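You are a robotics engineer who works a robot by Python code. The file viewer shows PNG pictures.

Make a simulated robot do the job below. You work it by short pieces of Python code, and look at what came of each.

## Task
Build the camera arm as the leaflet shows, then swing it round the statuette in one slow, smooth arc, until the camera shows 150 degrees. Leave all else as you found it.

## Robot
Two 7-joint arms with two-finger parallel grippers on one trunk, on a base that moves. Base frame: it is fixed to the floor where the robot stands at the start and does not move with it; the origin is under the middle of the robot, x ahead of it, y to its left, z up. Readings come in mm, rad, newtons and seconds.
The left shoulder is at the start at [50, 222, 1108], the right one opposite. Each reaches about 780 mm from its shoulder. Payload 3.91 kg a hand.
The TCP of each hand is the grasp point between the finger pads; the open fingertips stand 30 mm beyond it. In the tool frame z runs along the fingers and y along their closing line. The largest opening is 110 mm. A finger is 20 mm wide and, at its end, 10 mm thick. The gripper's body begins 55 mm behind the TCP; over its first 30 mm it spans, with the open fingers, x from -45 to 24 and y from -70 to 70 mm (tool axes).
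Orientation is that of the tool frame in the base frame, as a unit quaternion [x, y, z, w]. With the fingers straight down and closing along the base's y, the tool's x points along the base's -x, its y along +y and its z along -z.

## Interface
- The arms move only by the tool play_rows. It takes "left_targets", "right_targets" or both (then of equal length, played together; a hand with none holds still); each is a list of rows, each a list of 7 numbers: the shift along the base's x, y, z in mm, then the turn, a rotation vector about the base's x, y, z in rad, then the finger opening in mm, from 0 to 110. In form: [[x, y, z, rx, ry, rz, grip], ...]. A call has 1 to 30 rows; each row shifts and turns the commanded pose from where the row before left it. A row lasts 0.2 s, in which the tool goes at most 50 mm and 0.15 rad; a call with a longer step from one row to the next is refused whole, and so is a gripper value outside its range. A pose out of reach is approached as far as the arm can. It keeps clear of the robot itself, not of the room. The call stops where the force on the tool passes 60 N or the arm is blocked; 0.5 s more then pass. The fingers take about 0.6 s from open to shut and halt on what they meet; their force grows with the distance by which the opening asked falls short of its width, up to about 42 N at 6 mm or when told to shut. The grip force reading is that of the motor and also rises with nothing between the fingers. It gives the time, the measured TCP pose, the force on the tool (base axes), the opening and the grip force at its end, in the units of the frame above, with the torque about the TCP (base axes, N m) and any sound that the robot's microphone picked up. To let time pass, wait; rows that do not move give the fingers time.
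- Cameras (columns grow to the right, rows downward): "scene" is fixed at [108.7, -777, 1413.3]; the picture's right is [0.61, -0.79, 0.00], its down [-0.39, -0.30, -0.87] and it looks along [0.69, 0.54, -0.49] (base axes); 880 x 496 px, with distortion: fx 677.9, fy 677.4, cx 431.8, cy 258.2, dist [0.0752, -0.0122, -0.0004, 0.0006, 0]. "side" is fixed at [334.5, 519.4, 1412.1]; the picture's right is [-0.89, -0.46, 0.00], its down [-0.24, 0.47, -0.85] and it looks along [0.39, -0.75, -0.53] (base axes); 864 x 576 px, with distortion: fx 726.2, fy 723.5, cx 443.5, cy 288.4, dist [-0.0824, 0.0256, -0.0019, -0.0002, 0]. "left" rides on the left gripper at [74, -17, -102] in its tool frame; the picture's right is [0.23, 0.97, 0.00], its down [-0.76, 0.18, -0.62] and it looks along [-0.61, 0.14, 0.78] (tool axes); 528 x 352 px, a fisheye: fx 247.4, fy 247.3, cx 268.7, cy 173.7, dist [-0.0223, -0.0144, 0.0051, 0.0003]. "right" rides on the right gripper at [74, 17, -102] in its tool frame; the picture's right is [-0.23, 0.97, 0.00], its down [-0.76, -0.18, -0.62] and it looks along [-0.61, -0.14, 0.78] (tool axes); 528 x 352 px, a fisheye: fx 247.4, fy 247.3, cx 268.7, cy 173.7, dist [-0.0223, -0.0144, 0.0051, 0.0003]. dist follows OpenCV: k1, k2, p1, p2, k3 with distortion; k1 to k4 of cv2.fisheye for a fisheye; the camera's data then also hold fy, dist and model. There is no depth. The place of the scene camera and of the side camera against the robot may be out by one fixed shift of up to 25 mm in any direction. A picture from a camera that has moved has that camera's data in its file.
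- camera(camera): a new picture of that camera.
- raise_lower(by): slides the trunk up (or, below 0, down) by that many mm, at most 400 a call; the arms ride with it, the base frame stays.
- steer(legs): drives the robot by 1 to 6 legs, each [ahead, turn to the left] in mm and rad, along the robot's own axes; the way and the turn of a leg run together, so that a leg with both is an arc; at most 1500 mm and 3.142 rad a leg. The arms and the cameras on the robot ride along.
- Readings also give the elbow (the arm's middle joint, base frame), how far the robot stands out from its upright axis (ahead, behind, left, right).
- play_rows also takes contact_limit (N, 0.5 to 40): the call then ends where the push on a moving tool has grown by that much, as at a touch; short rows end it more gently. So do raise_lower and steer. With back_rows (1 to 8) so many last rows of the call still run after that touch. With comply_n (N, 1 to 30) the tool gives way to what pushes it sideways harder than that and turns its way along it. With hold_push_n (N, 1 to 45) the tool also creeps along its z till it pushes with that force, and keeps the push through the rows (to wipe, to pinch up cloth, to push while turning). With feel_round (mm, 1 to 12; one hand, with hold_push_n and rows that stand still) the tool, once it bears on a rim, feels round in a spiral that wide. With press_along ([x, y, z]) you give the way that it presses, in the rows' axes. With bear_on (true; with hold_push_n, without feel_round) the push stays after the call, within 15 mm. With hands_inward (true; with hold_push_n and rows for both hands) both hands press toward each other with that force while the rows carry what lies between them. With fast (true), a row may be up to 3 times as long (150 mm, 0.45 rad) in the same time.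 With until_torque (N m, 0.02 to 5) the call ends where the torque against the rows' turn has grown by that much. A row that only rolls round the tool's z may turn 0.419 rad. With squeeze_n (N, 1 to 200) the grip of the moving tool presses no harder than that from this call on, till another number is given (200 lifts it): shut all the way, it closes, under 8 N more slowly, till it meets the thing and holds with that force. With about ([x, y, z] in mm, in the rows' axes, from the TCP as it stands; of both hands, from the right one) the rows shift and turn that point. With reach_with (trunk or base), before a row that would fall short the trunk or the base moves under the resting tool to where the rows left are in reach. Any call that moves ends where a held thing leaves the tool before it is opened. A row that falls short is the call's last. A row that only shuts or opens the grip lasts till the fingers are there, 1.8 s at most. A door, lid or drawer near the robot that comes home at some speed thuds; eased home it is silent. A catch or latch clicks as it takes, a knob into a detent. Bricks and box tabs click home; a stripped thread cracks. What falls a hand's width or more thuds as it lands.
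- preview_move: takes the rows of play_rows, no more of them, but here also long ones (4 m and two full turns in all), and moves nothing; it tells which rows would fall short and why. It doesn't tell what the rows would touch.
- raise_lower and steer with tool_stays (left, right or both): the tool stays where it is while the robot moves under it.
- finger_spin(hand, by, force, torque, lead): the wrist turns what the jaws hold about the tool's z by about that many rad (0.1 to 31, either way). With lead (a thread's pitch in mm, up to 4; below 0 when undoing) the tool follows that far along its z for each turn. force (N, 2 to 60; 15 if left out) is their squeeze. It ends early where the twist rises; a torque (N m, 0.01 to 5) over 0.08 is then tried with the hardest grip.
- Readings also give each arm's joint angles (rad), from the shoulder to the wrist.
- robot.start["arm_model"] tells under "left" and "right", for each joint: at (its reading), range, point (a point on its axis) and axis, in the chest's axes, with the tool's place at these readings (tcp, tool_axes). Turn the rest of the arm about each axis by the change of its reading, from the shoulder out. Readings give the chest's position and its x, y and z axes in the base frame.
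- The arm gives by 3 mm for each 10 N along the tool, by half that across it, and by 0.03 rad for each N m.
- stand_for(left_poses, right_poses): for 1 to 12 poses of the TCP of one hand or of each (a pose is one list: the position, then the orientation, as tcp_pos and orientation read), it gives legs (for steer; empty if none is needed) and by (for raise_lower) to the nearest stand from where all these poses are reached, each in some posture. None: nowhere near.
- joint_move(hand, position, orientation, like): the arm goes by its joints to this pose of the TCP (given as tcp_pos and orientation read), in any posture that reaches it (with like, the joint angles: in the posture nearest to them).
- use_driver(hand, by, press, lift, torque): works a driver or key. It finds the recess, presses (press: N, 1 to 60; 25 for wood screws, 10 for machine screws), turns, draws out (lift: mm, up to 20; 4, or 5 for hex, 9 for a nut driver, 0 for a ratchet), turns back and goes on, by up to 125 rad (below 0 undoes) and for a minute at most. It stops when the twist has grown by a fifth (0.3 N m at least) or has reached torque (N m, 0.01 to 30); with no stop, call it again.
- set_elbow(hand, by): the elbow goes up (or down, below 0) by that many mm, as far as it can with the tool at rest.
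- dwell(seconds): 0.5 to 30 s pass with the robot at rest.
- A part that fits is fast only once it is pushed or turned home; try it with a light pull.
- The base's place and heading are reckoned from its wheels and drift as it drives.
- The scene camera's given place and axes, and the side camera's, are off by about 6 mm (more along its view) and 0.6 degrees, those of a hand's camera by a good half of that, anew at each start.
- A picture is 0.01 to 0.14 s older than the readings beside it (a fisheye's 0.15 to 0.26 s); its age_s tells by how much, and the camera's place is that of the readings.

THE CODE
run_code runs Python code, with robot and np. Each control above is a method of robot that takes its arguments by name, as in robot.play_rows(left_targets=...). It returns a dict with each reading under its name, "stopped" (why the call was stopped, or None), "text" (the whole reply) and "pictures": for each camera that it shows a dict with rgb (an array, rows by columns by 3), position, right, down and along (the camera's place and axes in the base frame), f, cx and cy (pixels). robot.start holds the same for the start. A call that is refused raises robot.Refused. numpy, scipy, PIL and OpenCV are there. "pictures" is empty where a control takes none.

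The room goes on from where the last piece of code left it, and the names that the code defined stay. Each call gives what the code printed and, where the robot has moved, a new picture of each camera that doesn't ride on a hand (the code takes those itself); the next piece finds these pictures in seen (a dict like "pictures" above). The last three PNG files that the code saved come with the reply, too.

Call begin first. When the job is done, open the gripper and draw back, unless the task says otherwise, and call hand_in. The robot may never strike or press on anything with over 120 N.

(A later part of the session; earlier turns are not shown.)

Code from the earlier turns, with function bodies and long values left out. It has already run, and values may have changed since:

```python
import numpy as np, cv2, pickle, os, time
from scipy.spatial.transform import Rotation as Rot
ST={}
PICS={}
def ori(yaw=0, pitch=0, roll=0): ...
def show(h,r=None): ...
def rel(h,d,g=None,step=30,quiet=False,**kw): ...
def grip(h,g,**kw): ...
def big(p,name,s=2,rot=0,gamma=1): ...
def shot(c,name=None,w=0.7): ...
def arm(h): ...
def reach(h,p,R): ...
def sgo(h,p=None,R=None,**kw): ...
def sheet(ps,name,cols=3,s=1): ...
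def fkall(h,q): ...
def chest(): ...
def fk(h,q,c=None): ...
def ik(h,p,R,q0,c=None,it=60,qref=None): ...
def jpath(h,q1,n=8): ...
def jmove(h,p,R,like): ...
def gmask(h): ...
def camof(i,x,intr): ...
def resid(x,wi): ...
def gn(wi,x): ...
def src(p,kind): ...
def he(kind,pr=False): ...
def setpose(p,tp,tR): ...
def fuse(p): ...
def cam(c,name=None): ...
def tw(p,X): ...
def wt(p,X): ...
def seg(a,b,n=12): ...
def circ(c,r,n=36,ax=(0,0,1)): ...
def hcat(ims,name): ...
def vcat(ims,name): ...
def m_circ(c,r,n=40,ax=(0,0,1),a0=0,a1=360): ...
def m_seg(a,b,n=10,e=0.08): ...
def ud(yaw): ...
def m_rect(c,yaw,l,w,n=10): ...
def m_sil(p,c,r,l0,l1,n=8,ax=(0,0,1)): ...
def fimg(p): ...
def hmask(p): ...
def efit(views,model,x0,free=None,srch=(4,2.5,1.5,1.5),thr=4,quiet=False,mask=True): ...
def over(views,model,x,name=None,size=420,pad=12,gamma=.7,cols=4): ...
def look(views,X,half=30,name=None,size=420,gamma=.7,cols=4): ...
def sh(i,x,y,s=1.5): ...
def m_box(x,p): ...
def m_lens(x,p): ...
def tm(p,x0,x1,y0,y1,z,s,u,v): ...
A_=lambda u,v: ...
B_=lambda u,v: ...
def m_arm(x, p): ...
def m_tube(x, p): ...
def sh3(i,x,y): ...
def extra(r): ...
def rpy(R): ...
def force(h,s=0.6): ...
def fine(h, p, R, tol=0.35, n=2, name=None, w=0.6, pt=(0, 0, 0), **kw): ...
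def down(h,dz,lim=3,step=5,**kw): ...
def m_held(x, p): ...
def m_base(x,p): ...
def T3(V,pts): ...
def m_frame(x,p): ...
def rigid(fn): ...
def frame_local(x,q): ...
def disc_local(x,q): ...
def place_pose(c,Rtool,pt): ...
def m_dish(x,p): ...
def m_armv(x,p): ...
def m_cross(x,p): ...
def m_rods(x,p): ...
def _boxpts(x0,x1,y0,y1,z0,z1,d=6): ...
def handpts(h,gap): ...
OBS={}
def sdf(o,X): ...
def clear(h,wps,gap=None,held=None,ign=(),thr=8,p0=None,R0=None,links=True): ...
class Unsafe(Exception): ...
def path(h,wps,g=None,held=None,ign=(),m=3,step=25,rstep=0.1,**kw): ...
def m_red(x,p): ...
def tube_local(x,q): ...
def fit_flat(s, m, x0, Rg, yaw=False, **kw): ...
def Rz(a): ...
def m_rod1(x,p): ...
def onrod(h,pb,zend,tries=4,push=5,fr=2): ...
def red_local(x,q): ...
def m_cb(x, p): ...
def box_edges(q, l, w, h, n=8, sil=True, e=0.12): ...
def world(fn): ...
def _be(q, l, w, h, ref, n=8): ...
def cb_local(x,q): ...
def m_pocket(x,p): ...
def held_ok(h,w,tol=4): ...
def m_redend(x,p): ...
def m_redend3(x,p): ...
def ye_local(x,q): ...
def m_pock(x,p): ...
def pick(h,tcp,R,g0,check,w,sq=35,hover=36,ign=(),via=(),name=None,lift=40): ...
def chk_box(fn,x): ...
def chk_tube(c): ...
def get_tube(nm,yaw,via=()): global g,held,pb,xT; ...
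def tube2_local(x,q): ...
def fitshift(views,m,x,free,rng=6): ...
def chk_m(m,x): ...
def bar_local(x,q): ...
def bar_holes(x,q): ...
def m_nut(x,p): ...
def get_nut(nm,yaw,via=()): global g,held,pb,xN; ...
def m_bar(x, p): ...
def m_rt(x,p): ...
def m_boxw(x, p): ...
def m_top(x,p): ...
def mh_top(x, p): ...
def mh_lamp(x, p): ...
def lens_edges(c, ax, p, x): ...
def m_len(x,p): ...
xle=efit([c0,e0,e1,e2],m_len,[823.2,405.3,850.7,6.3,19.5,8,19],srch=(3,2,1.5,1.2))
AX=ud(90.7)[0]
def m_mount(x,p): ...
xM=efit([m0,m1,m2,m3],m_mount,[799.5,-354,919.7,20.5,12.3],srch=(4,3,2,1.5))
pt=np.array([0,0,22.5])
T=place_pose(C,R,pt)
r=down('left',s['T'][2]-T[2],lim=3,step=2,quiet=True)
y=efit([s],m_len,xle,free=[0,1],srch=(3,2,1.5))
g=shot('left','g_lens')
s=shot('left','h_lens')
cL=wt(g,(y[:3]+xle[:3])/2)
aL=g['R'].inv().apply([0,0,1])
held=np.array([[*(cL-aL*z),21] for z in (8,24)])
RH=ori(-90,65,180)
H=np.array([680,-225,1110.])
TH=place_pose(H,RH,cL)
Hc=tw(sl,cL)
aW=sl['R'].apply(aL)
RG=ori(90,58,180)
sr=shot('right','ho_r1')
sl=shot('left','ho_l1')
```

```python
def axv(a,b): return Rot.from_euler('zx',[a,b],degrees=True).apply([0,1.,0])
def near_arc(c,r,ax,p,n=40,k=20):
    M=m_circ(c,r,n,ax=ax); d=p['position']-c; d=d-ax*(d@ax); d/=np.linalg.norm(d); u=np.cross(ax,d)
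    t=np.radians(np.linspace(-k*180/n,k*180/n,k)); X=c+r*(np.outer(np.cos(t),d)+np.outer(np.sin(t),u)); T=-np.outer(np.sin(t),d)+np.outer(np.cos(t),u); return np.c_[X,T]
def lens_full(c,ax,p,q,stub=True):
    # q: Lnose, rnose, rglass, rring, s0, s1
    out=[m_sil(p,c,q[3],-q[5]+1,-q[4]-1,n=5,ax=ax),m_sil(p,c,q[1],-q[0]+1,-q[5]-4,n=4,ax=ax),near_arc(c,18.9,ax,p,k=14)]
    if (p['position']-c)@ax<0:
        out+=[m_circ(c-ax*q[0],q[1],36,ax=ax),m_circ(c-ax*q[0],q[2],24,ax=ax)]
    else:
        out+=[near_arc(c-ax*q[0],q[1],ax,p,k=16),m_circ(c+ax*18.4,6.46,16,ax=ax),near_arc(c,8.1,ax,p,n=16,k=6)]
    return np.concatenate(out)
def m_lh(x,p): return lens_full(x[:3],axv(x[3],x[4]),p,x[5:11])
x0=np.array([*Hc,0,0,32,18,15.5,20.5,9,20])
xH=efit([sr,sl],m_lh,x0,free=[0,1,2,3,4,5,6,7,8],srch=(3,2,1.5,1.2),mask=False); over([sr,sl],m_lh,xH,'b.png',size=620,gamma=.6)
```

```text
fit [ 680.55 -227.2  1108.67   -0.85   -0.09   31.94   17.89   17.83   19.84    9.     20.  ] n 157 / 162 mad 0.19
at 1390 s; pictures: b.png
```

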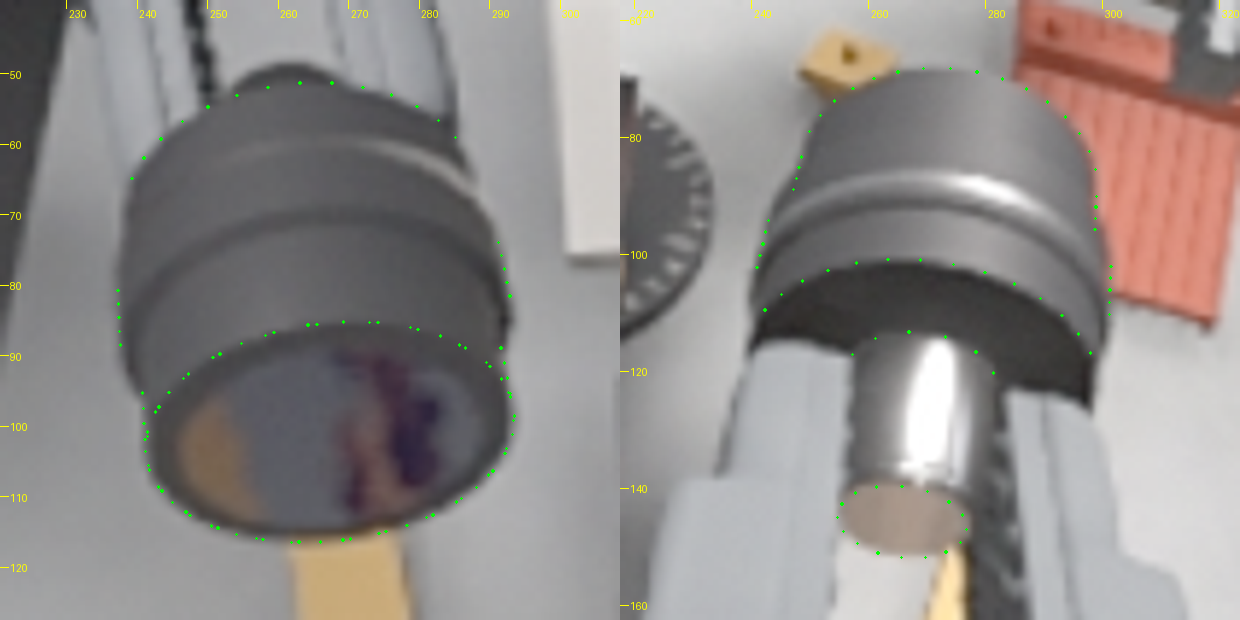

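```python
aW=axv(xH[3],xH[4]); RG=ori(90+xH[3],60,180); ptR=np.array([0,0,19.6]); C=xH[:3]-aW*17
path('right',[(place_pose(C-aW*35,RG,ptR),RG)],g=56)
s=fine('right',C-aW*22,RG,pt=ptR,n=1)
r=rel('right',C-tw(s,ptR),step=3,contact_limit=3,quiet=True); print(r['stopped'])
s=fine('right',C,RG,pt=ptR,n=2,tol=0.4,contact_limit=3); sl=shot('left')
print(tw(s,ptR),C)
y=efit([s,sl],m_lh,xH,free=[0,1,2],srch=(2,1.5,1.2),mask=True); over([s,sl],m_lh,y,'b.png',size=620,gamma=.6,pad=30)
print(wt(s,y[:3]-aW*17))
```

```text
right at [ 680.4 -295.1 1117.2] [  0.05  60.02 -90.72] elbow [502.8, -660.9, 1101.6] chest z 1209.4
fine err [-1.72 -0.23  0.01] [-0.23  0.02  0.04]
None
fine err [ 0.21 -0.75  0.15] [ 0.51 -0.08 -0.04]
[ 680.06 -243.53 1108.39] [ 680.3  -244.2  1108.69]
fit [ 680.79 -227.24 1108.78   -0.85   -0.09   31.94   17.89   17.83   19.84    9.     20.  ] n 147 / 162 mad 0.35
[ 0.    0.48 18.79]
at 1399 s; pictures: scene, side, b.png
```

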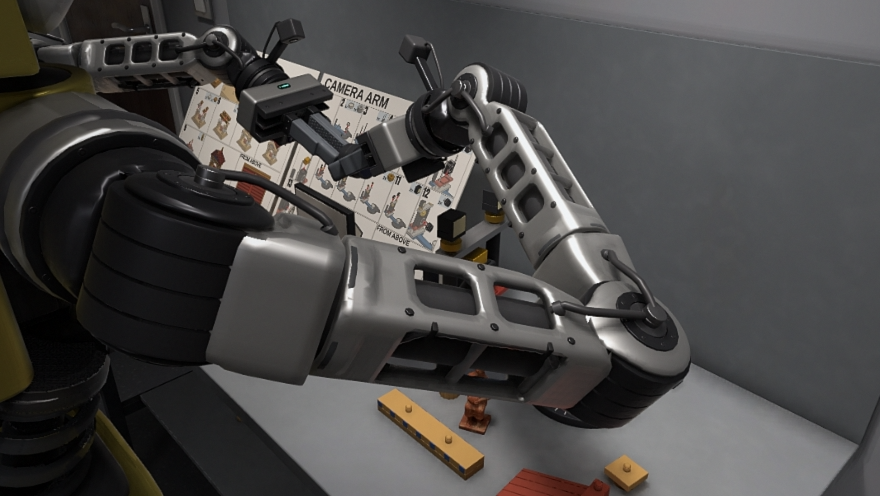

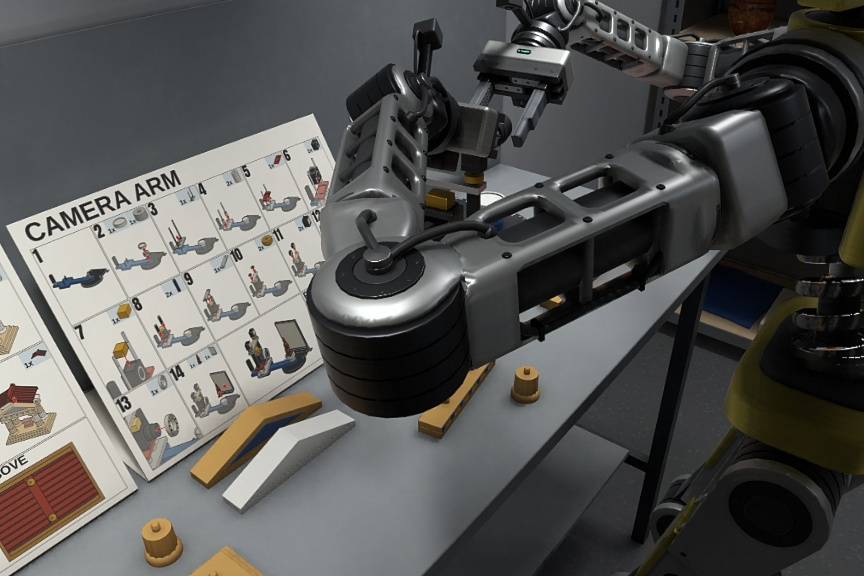

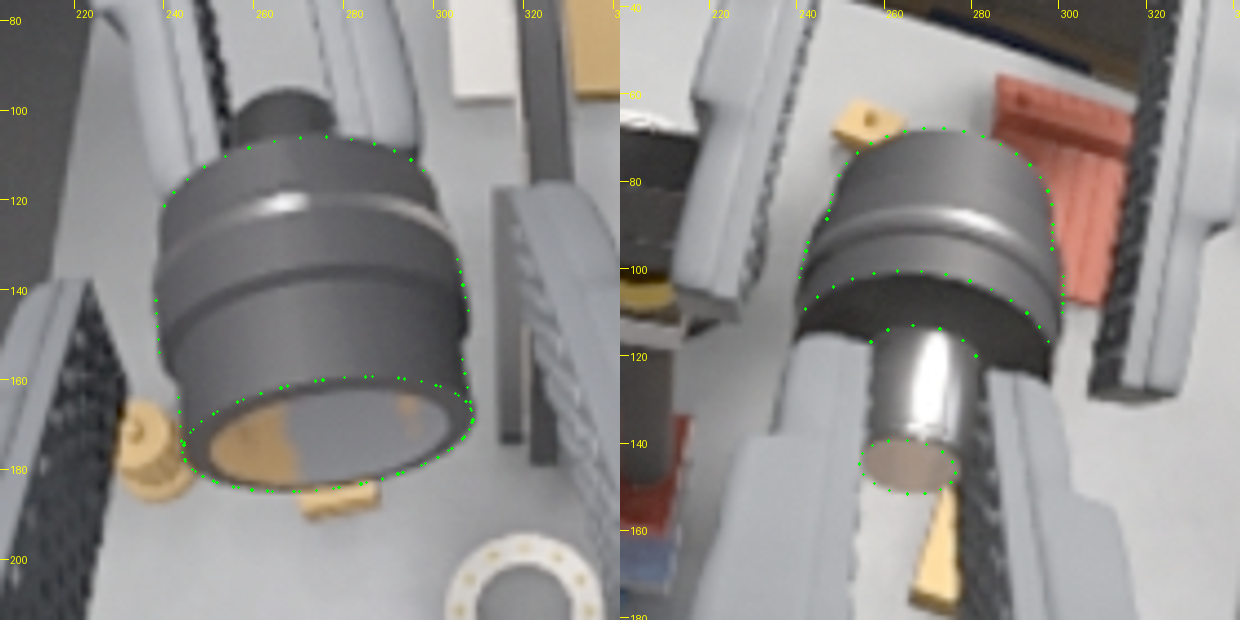

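```python
grip('right',0,squeeze_n=42); held_ok('right',39); show('left')
grip('left',36,squeeze_n=200)
rel('left',[0,30,6],step=6,contact_limit=4)
held_ok('right',39)
s=shot('right','ho_r2'); sl=shot('left','ho_l2')
def lens_full2(c,ax,p,q):
    M=lens_full(c,ax,p,q); return np.r_[M,m_sil(p,c,8.05,8,15.5,n=5,ax=ax)]
def m_lh2(x,p): return lens_full2(x[:3],axv(x[3],x[4]),p,x[5:11])
y=efit([s,sl],m_lh2,xH,free=[0,1,2,3,4],srch=(3,2,1.5,1.2),mask=True); over([s,sl],m_lh2,y,'b.png',size=620,gamma=.6,pad=30)
cR=wt(s,y[:3]); aR=s['R'].inv().apply(axv(y[3],y[4])); print(cR,aR,np.degrees(np.arctan2(aR[0],aR[2])))
```

```text
right p [ 680.9 -260.1 1118.1] rpy [  0.04  59.51 -90.91] F [0.3, 0.5, -0.1] T [0.04, -0.02, -0.02] gap 37.6 gf 41.5 t 1400.0 
left p [ 680.9 -192.4 1119.2] rpy [ 0.07 65.11 89.66] F [-0.5, 0.2, -0.3] T [0.06, 0.03, -0.03] gap 14.4 gf 42.2 t 1400.0 
left p [ 681.  -192.3 1119.3] rpy [ 0.07 65.11 89.66] F [0.0, -0.4, -1.0] T [-0.04, -0.01, 0.01] gap 35.7 gf 0.0 t 1400.6 
left p [ 680.8 -161.5 1125.6] rpy [ 0.07 65.11 89.66] F [-0.6, -0.6, 0.3] T [0.04, 0.01, 0.01] gap 35.7 gf 0.1 t 1402.2 
fit [ 680.66 -227.23 1108.57   -0.36   -0.33   31.94   17.89   17.83   19.84    9.     20.  ] n 141 / 182 mad 0.31
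[ 8.68 -0.14 33.2 ] [ 0.5  -0.01  0.86] 30.28846303461253
at 1404 s; pictures: scene, side, b.png
```

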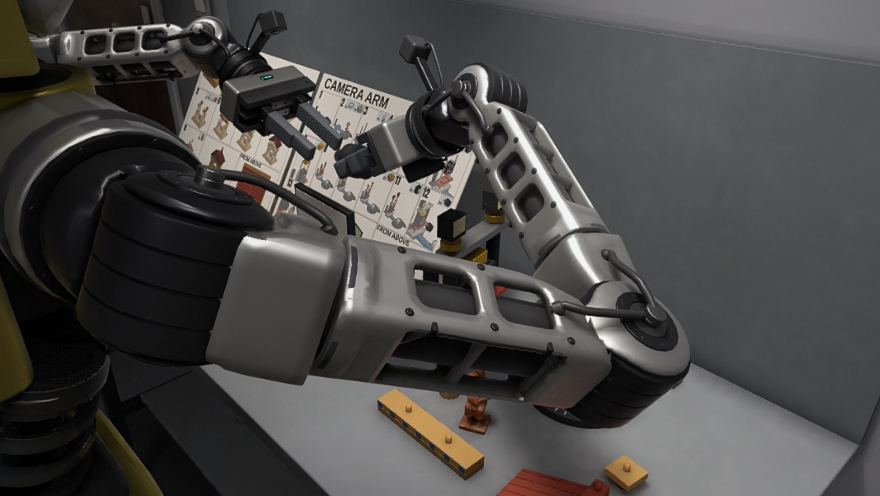

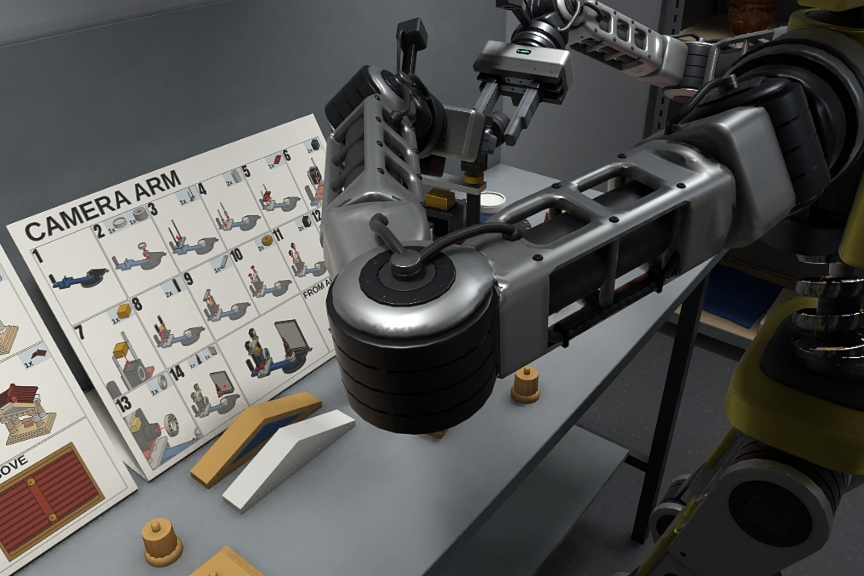

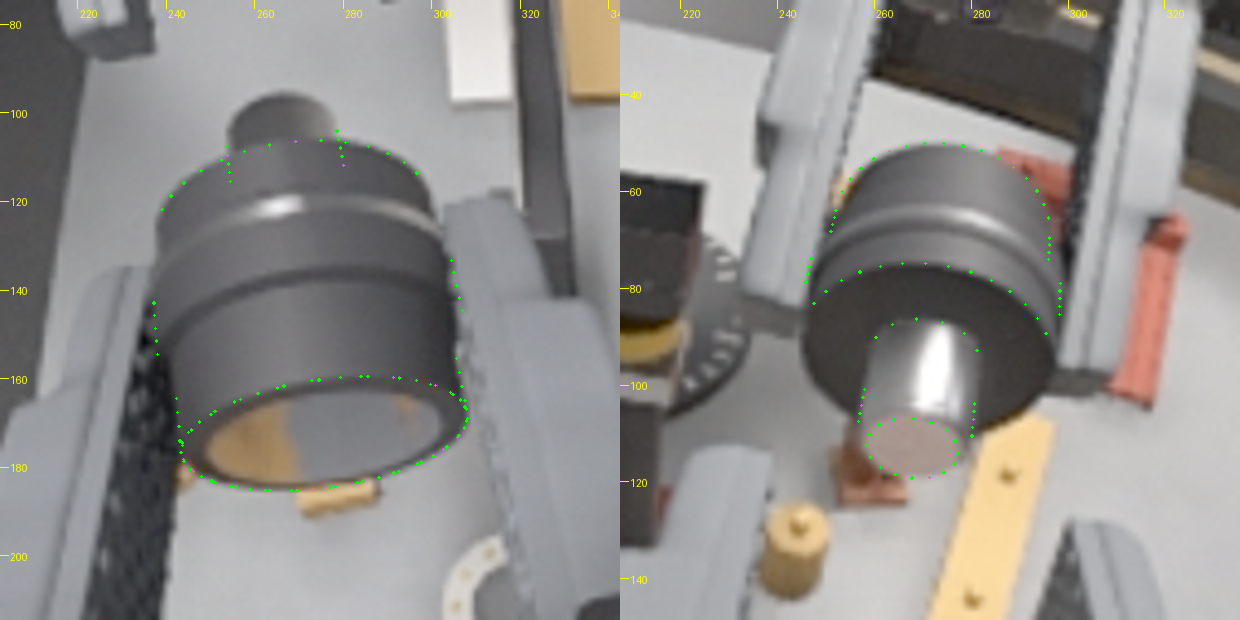

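```python
path('left',[(np.array([660,-90,1140.]),ori(-90,30,180)),(np.array([620,0,1100.]),ori(70,0))],g=60)
aR[1]*=0.5; aR/=np.linalg.norm(aR); cR[1]=-0.1
RI=ori(90.7,90-np.degrees(np.arctan2(aR[0],aR[2])),180); print(RI.apply(aR),AX)
held=np.array([[*(cR-aR*z),21] for z in (8,24)]+[[*(cR+aR*12),8]]); tip=cR+aR*18.4
MC=xM[:3].copy()
path('right',[(np.array([690,-400,1120.]),RG),(np.array([780,-470,1030.]),RI),(place_pose(MC-AX*40+[0,0,10],RI,tip),RI),(place_pose(MC-AX*22,RI,tip),RI)],held=held,step=20)
s=fine('right',MC-AX*14,RI,pt=tip,n=2,name='ins0'); arm('right')
y=efit([s],m_mount,xM,free=[0,2],srch=(3,2,1.5)); over([s],m_mount,y,'b.png',size=700,gamma=.6,pad=40); print(tw(s,tip))
```

```text
left at [ 619.3    0.6 1100.4] [-0.03  0.16 69.89] elbow [493.9, 246.8, 1207.8] chest z 1209.4
[-0.02  1.    0.  ] [-0.01  1.    0.  ]
right at [ 799.9 -428.4  932.3] [  0.66  59.8  -88.68] elbow [515.2, -614.4, 1062.5] chest z 1209.4
fine err [-0.64 -0.36  0.67] [ 0.13 -0.12 -0.08]
right q [0.956, 0.431, -0.915, 0.918, -1.175, 1.408, -1.559] elbow [518.6, -608.9, 1059.4] chest [293.3, -239.1, 1209.4] base [295.0, -241.6, -0.166]
fit [ 800.11 -353.6   921.43   20.17   12.27] n 59 / 64 mad 0.19
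[ 800.77 -367.26  921.75]
at 1415 s; pictures: scene, side, b.png
```

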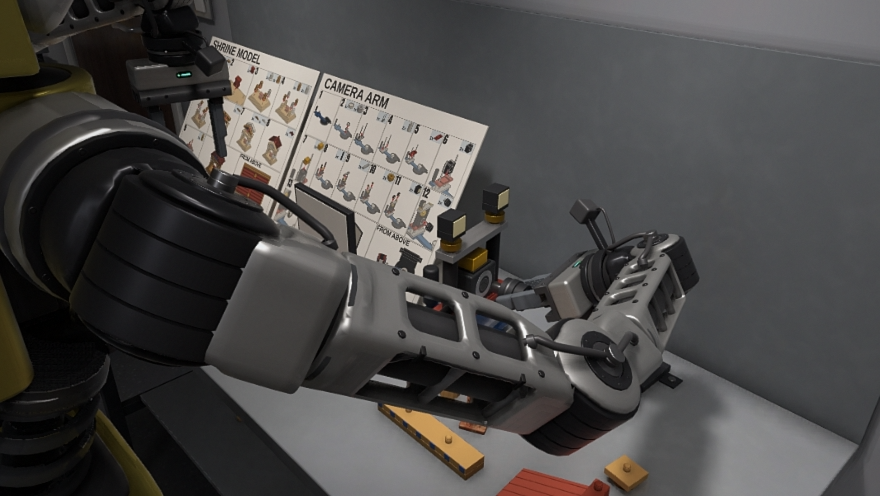

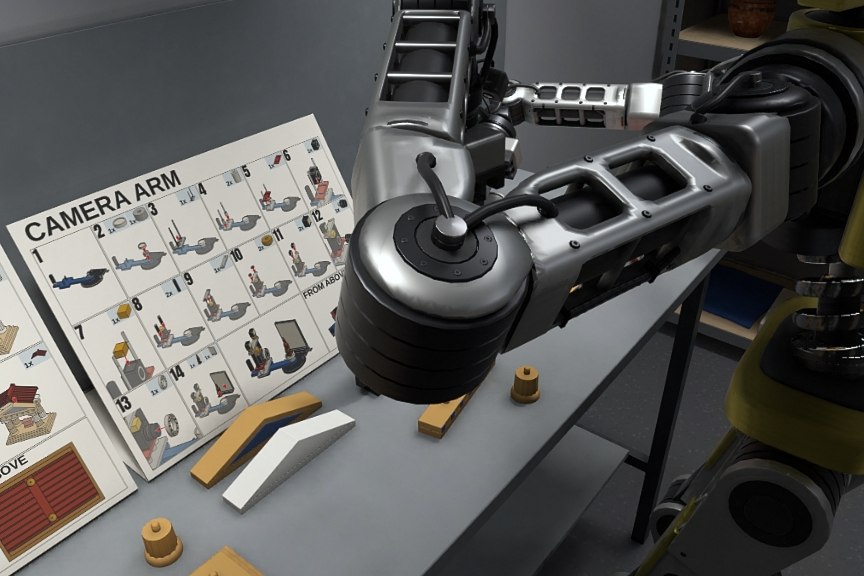

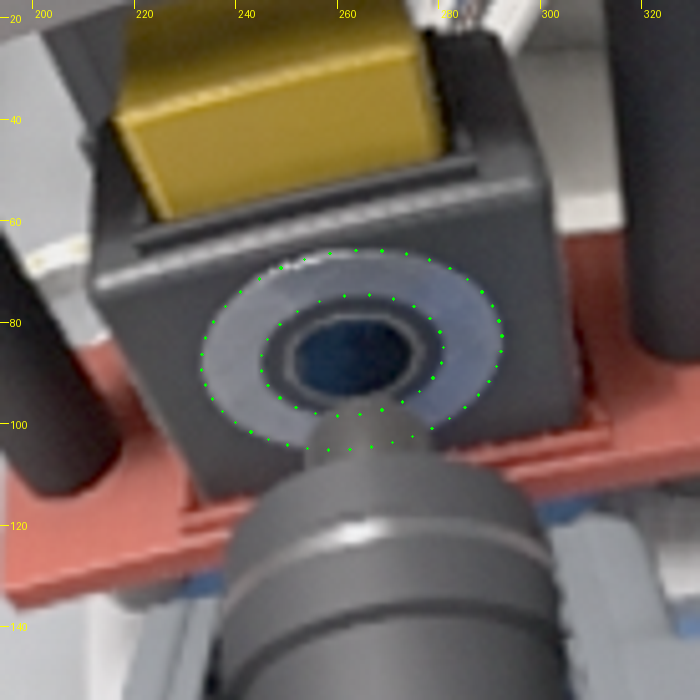

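```python
MC=np.array([800.1,-353.6,921.7])
rel('right',MC-AX*4-tw(s,tip),step=2,contact_limit=3,quiet=True); s=shot('right'); print(tw(s,tip))
e=MC-tw(s,tip); e-=AX*(e@AX); print(e)
if np.linalg.norm(e)>0.5: rel('right',e,quiet=True)
r=rel('right',AX*24,step=1,contact_limit=3); s=shot('right'); print(tw(s,tip),tw(s,cR),ST['right_wrist_force'],ST['right_torque']); big(s,'a.png')
```

```text
[ 799.47 -357.69  922.2 ]
[ 0.68  0.01 -0.5 ]
   >> stopped in row 9 (right hand): the force on the tool changed by as much as was asked; the commanded pose now lies on the row's line, as far along as the tool got
right p [ 802.8 -403.4  931.2] rpy [ -0.2   59.51 -89.37] F [-0.8, -1.0, -1.7] T [-0.06, 0.03, 0.03] gap 37.6 gf 41.4 t 1419.5 STOP stopped in row 9 (right hand): the force on the tool changed by as much as was asked; the commanded pose now lies on the row's line, as far along as the tool got
[ 801.37 -352.44  921.97] [ 801.7  -370.84  922.04] [-1.6, 0.0, -1.4] [-0.05, 0.01, 0.03]
at 1420 s; pictures: scene, side, a.png
```

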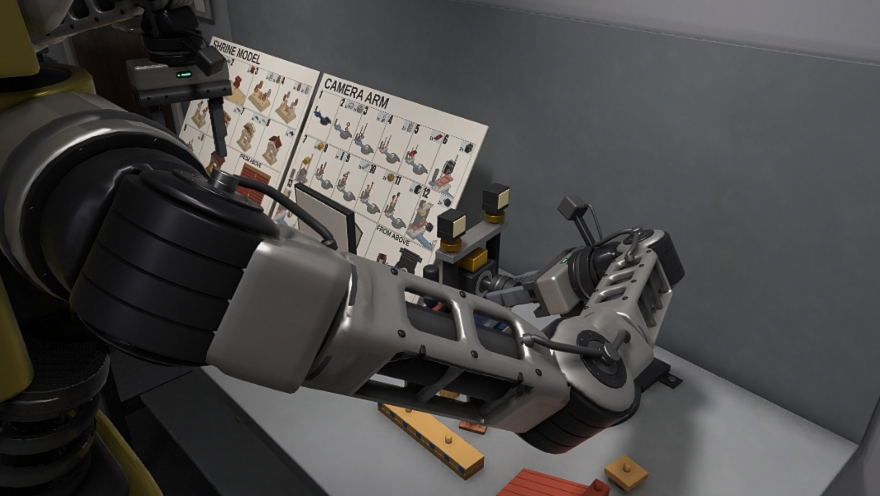

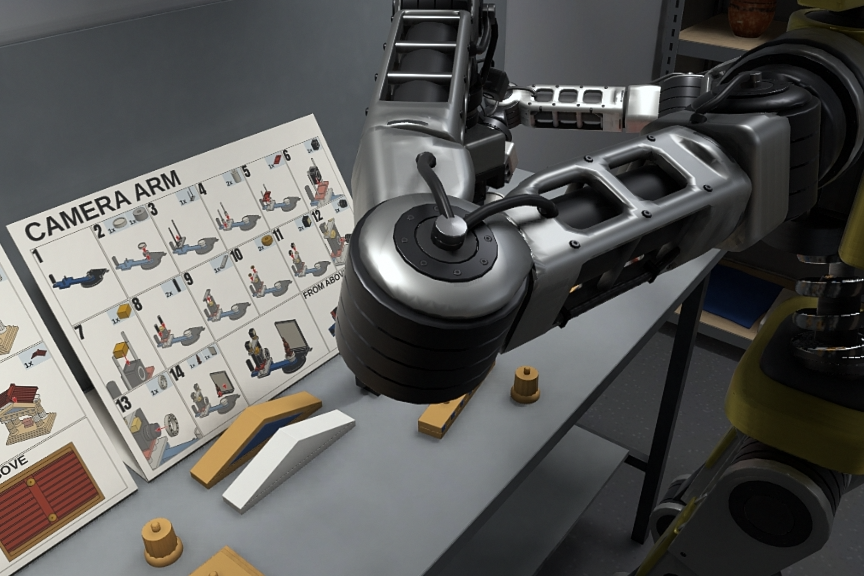

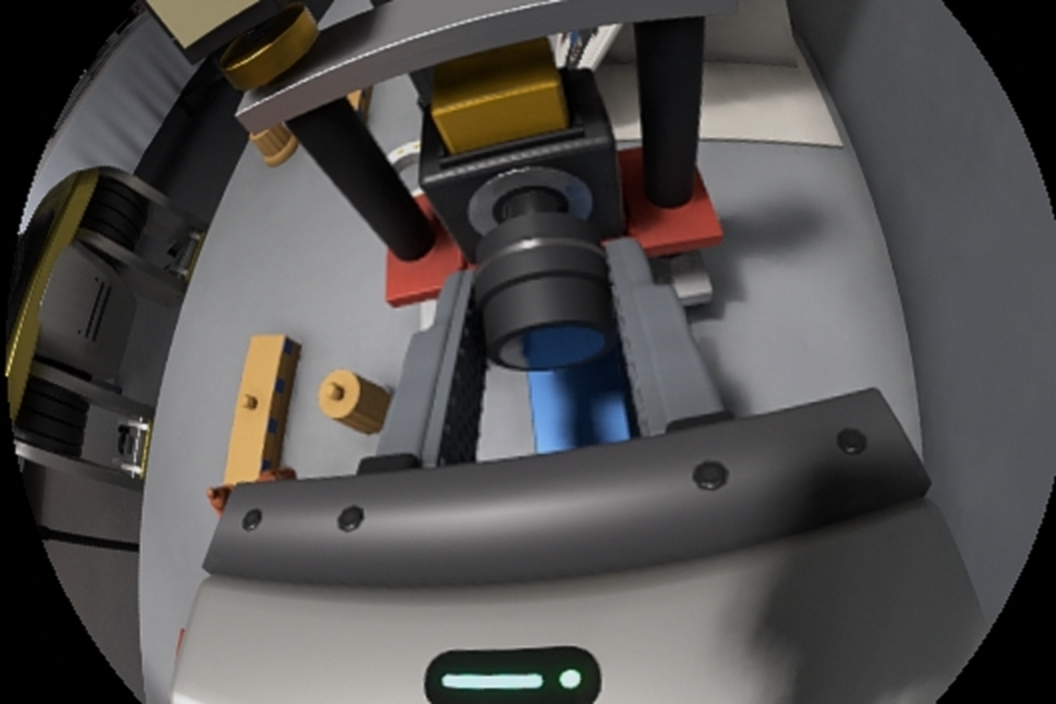

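```python
rel('right',[-1.3,-0.5,-1.1],quiet=True); s=shot('right'); print(tw(s,tip),ST['right_wrist_force'])
r=rel('right',AX*20,step=1,contact_limit=3); s=shot('right'); print(tw(s,tip),tw(s,cR),ST['right_wrist_force'],ST['right_torque']); big(s,'a.png')
```

```text
[ 800.76 -351.31  921.49] [-0.9, -1.4, -0.6]
   >> heard: snap
   >> stopped in row 20 (right hand): the force on the tool changed by as much as was asked; the commanded pose now lies on the row's line, as far along as the tool got
right p [ 800.5 -386.3  930.4] rpy [ -0.1   59.8  -89.68] F [-0.5, -0.4, 1.0] T [-0.15, -0.02, -0.05] gap 37.6 gf 41.4 t 1426.0 STOP stopped in row 20 (right hand): the force on the tool changed by as much as was asked; the commanded pose now lies on the row's line, as far along as the tool got
[ 799.94 -334.88  920.88] [ 800.19 -353.28  920.86] [-1.1, 0.1, -0.2] [-0.15, -0.01, -0.06]
at 1427 s; pictures: scene, side, a.png
```

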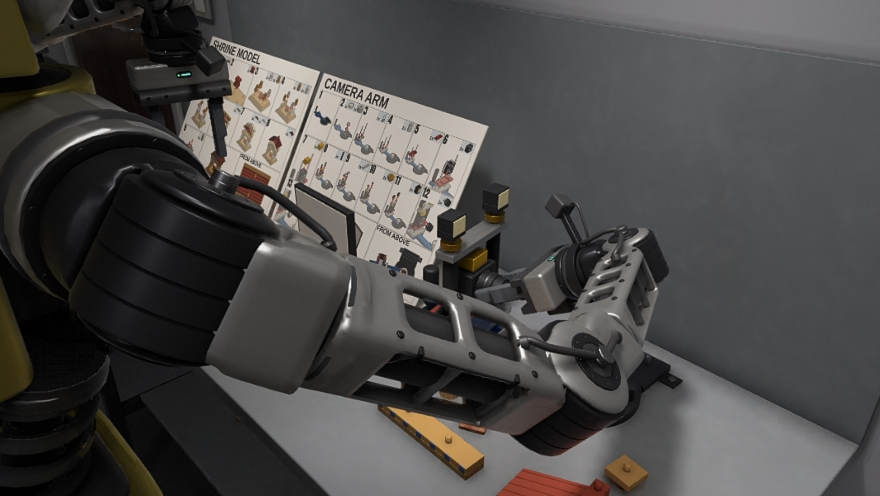

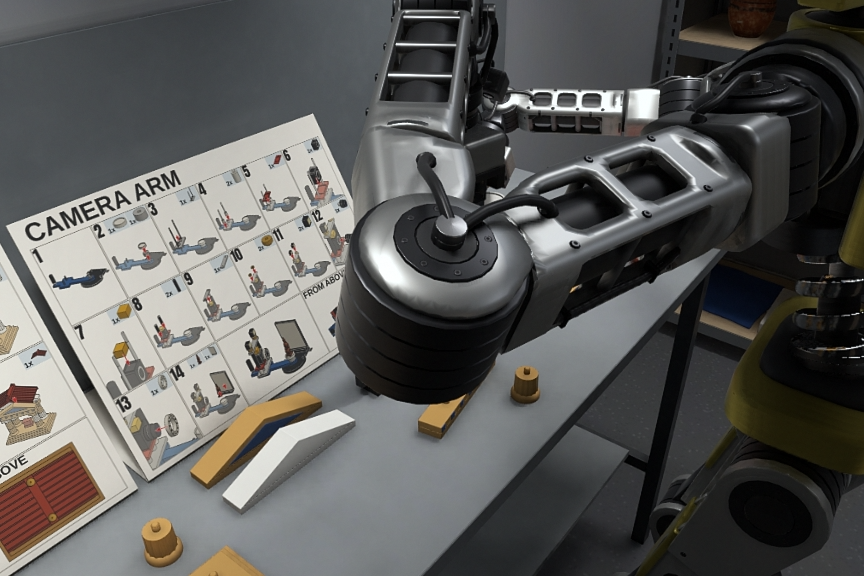

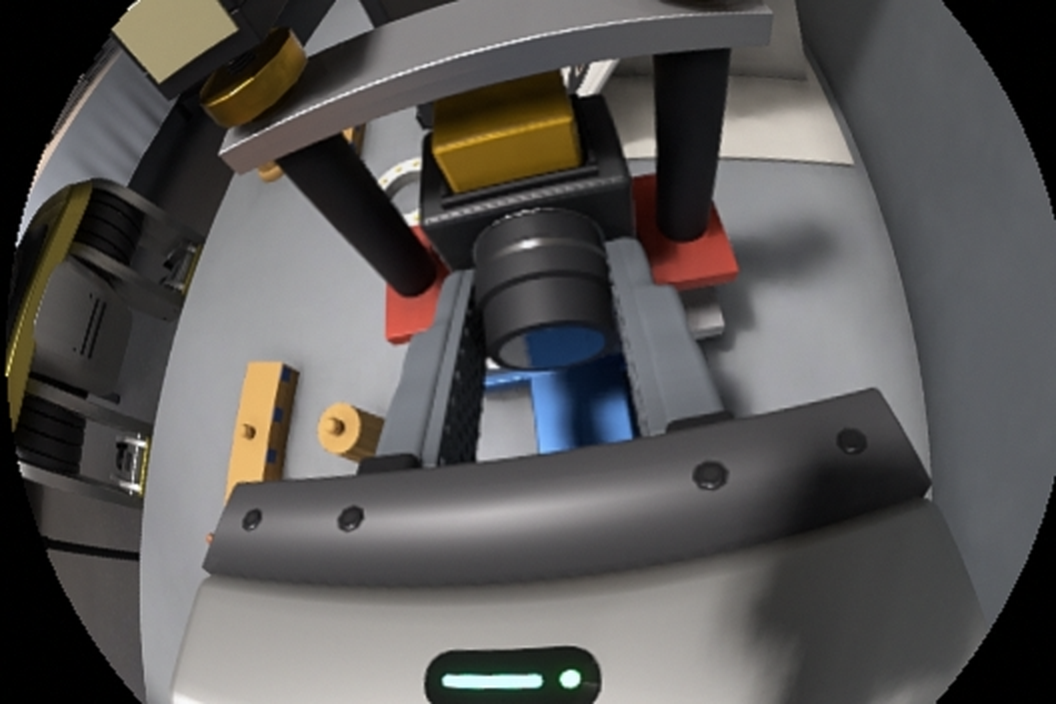

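```python
print(tw(s,cR-aR*32)); NOSE_k=tw(s,cR-aR*32)
grip('right',56,squeeze_n=200)
rel('right',-AX*45+[0,0,3],step=6,contact_limit=4)
n0=shot('right','nose0')
path('right',[(np.array([778,-445,945.]),ori(70,65,180))],g=70)
n1=shot('right','nose1')
path('right',[(np.array([799,-455,985.]),ori(90.7,50,180))],g=70)
n2=shot('right','nose2')
x0=np.r_[800.1,-353.5,921,0.7,0,xH[5:11]]
xLe=efit([n0,n1,n2],m_lh,x0,free=[0,1,2,3],srch=(3,2,1.5,1.2)); over([n0,n1,n2],m_lh,xLe,'b.png',size=520,gamma=.6,pad=20)
OBS['lensm']=('box',800.2,-369.5,0.7,40,32,941,901)
print(xLe[:3]-axv(xLe[3],0)*32)
```

```text
[ 800.63 -385.27  920.82]
right p [ 800.2 -385.9  930.3] rpy [ -0.1   59.8  -89.68] F [0.1, 0.0, 0.3] T [0.01, 0.0, 0.03] gap 55.2 gf 0.2 t 1427.2 
right p [ 800.5 -431.3  933.1] rpy [  0.12  59.91 -89.46] F [0.4, -0.3, 0.4] T [0.01, -0.01, 0.0] gap 55.2 gf 0.0 t 1429.4 
right at [ 777.9 -444.3  946. ] [  -0.79   64.97 -110.48] elbow [437.0, -670.2, 1041.0] chest z 1209.4
right at [ 798.1 -454.6  985. ] [  0.38  50.12 -89.37] elbow [516.0, -646.4, 1094.9] chest z 1209.4
fit [ 800.06 -353.64  922.22    0.58    0.     31.94   17.89   17.83   19.84    9.     20.  ] n 245 / 276 mad 0.39
[ 800.38 -385.64  922.22]
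at 1434 s; pictures: scene, side, b.png
```

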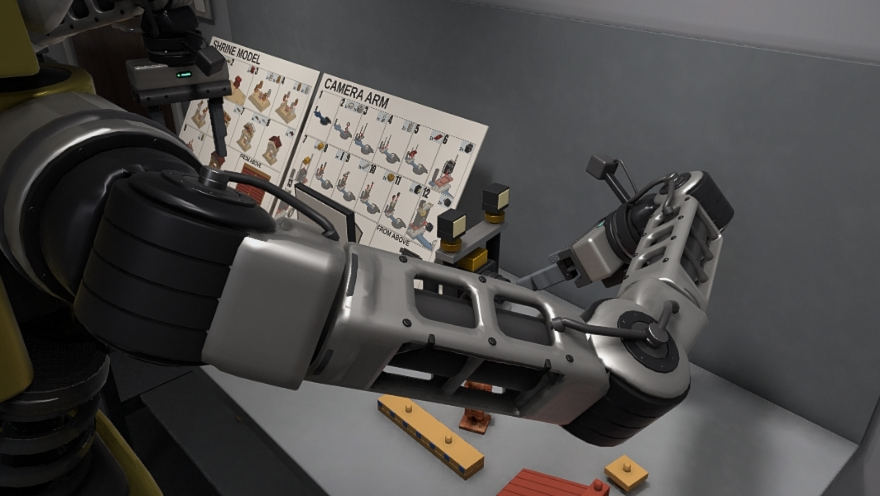

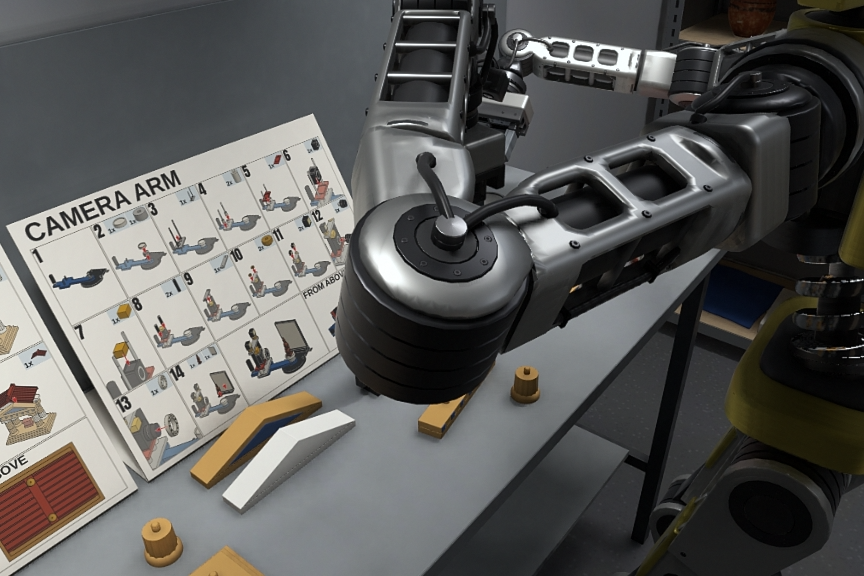

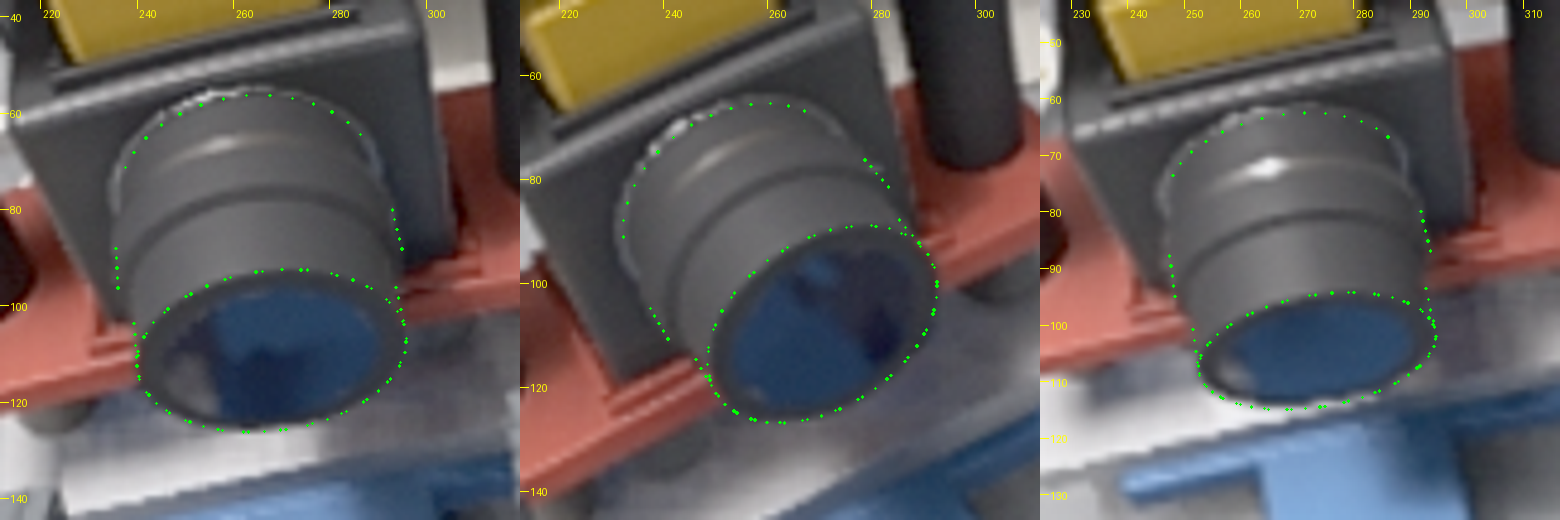

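```python
path('right',[(np.array([740,-480,1060.]),ori(90,20,180)),(np.array([660,-400,1060.]),ori(-45,0)),(np.array([640,-300,1020.]),ori(0,5)),(np.array([680,-245,930.]),ori(15,15))],g=76)
r0=shot('right','rg0'); big(r0,'a.png'); arm('right')
path('right',[(np.array([705,-232,890.]),ori(20,18))],g=76)
r1=shot('right','rg1')
def m_ring(x,p): return np.r_[m_circ(x[:3],x[3],48),m_circ(x[:3],x[4],32)]
xRg=efit([r0,r1,PICS['bar_up'],PICS['thread']],m_ring,[718,-228,829.5,30,18.3],srch=(5,3,2,1.5)); over([r0,r1,PICS['bar_up'],PICS['thread']],m_ring,xRg,'b.png',size=420,gamma=1)
```

```text
right at [ 679.7 -244.5  930.2] [ -0.59 -14.88  15.14] elbow [584.8, -539.3, 1139.2] chest z 1209.3
right q [1.34, 0.159, -1.663, 1.784, -2.07, 1.415, -1.895] elbow [584.8, -539.3, 1139.2] chest [293.3, -239.0, 1209.3] base [295.0, -241.6, -0.166]
right at [ 705.2 -233.9  891.7] [  0.28 -18.17  20.14] elbow [584.5, -528.9, 1123.1] chest z 1209.3
fit [ 711.24 -229.23  831.46   28.93   18.09] n 288 / 320 mad 0.41
at 1443 s; pictures: scene, side, a.png, b.png
```

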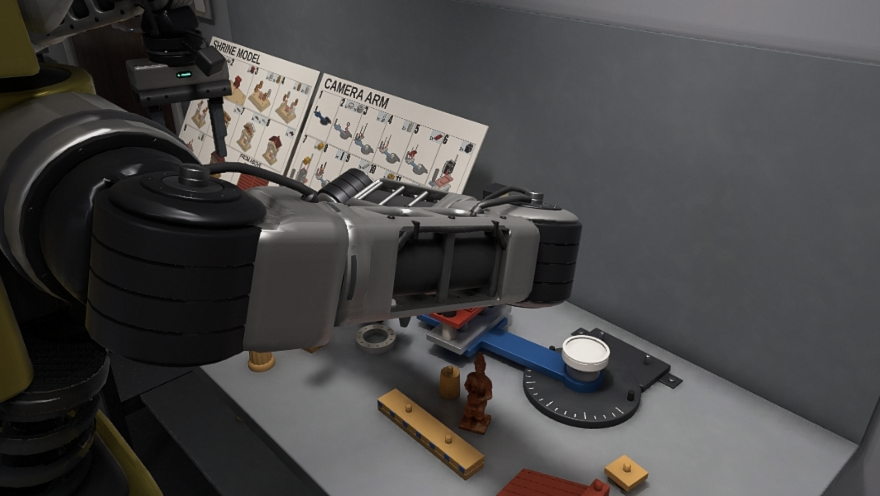

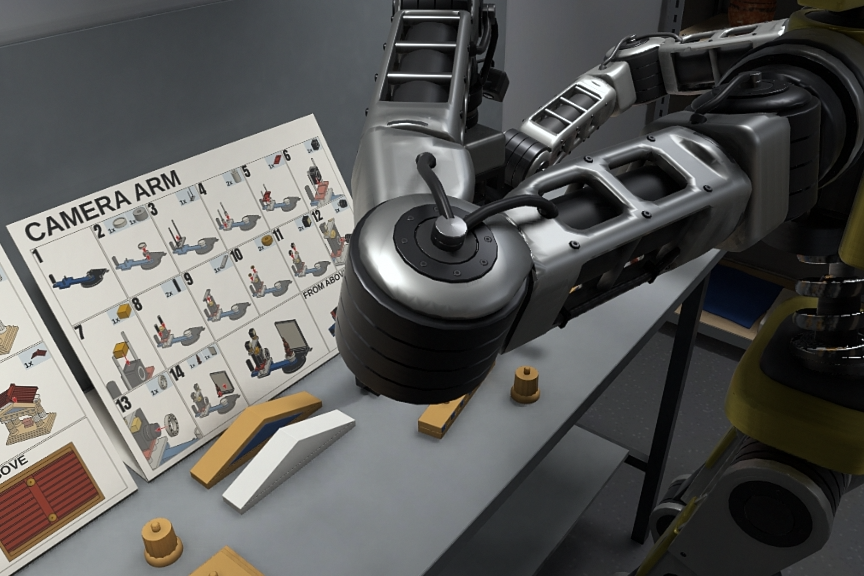

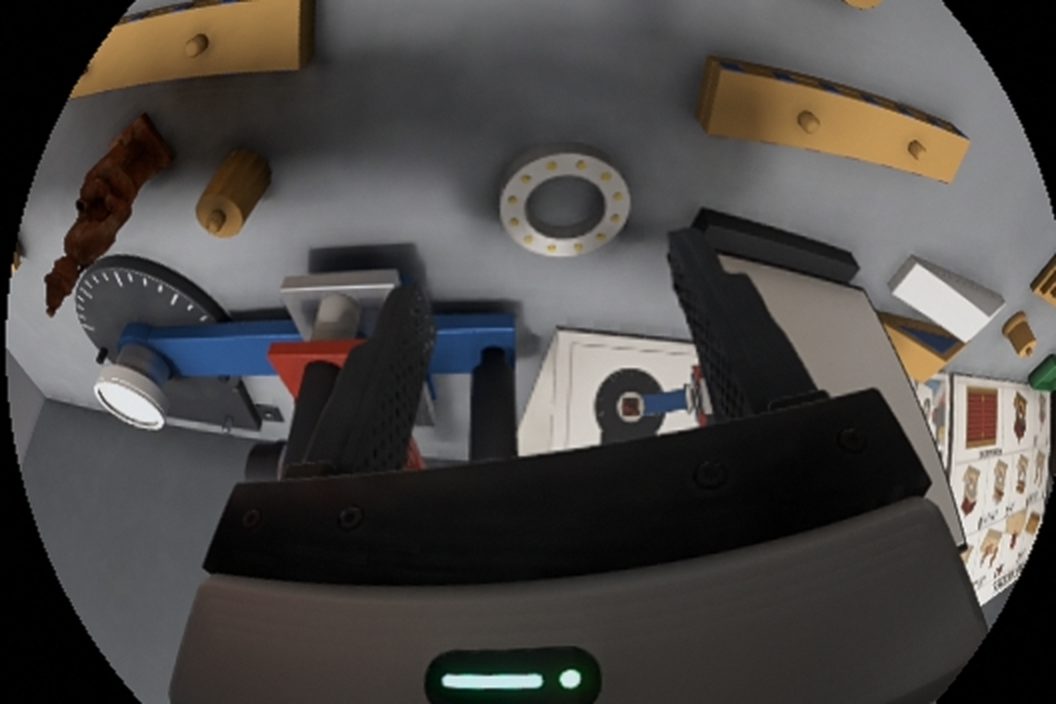

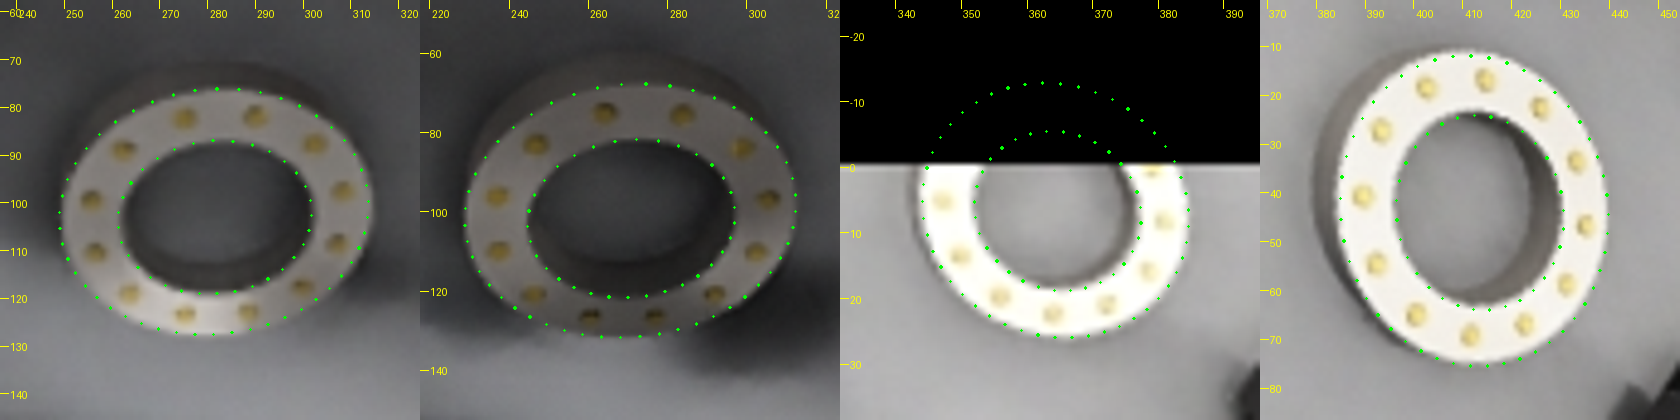

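```python
OBS.pop('ring',None)
R=ori(20,18); pt=np.array([2,0,28.]); C=np.array([xRg[0],xRg[1],826.2]); T=place_pose(C,R,pt); print(T)
print(clear('right',[(T,R)],gap=72))
grip('right',72,quiet=True)
s=fine('right',C+[0,0,14],R,pt=pt,n=2)
y=efit([s],m_ring,xRg,free=[0,1],srch=(3,2,1.5))
if np.abs(y-xRg).max()>2: raise Unsafe('moved')
r=down('right',tw(s,pt)[2]-C[2],lim=3,step=1.5,quiet=True); s=shot('right','pre'); print(tw(s,pt),r['stopped'],min(tw(s,[10,a,30])[2] for a in(-40,40)))
y=efit([s],m_ring,xRg,free=[0,1],srch=(3,2,1.5)); big(s,'a.png')
```

```text
[ 704.9  -231.53  853.45]
  close: {('finger', 'table'): (1.3, [705.0, -232.0, 853.0])}
1.3
fine err [-1.07  0.06  0.83] [-0.3   0.06  0.01]
fit [ 711.59 -229.55  831.46   28.93   18.09] n 79 / 80 mad 0.17
[ 711.6  -229.18  826.68] None 822.1342557533719
fit [ 711.91 -229.06  831.46   28.93   18.09] n 78 / 80 mad 0.23
at 1449 s; pictures: scene, side, a.png
```

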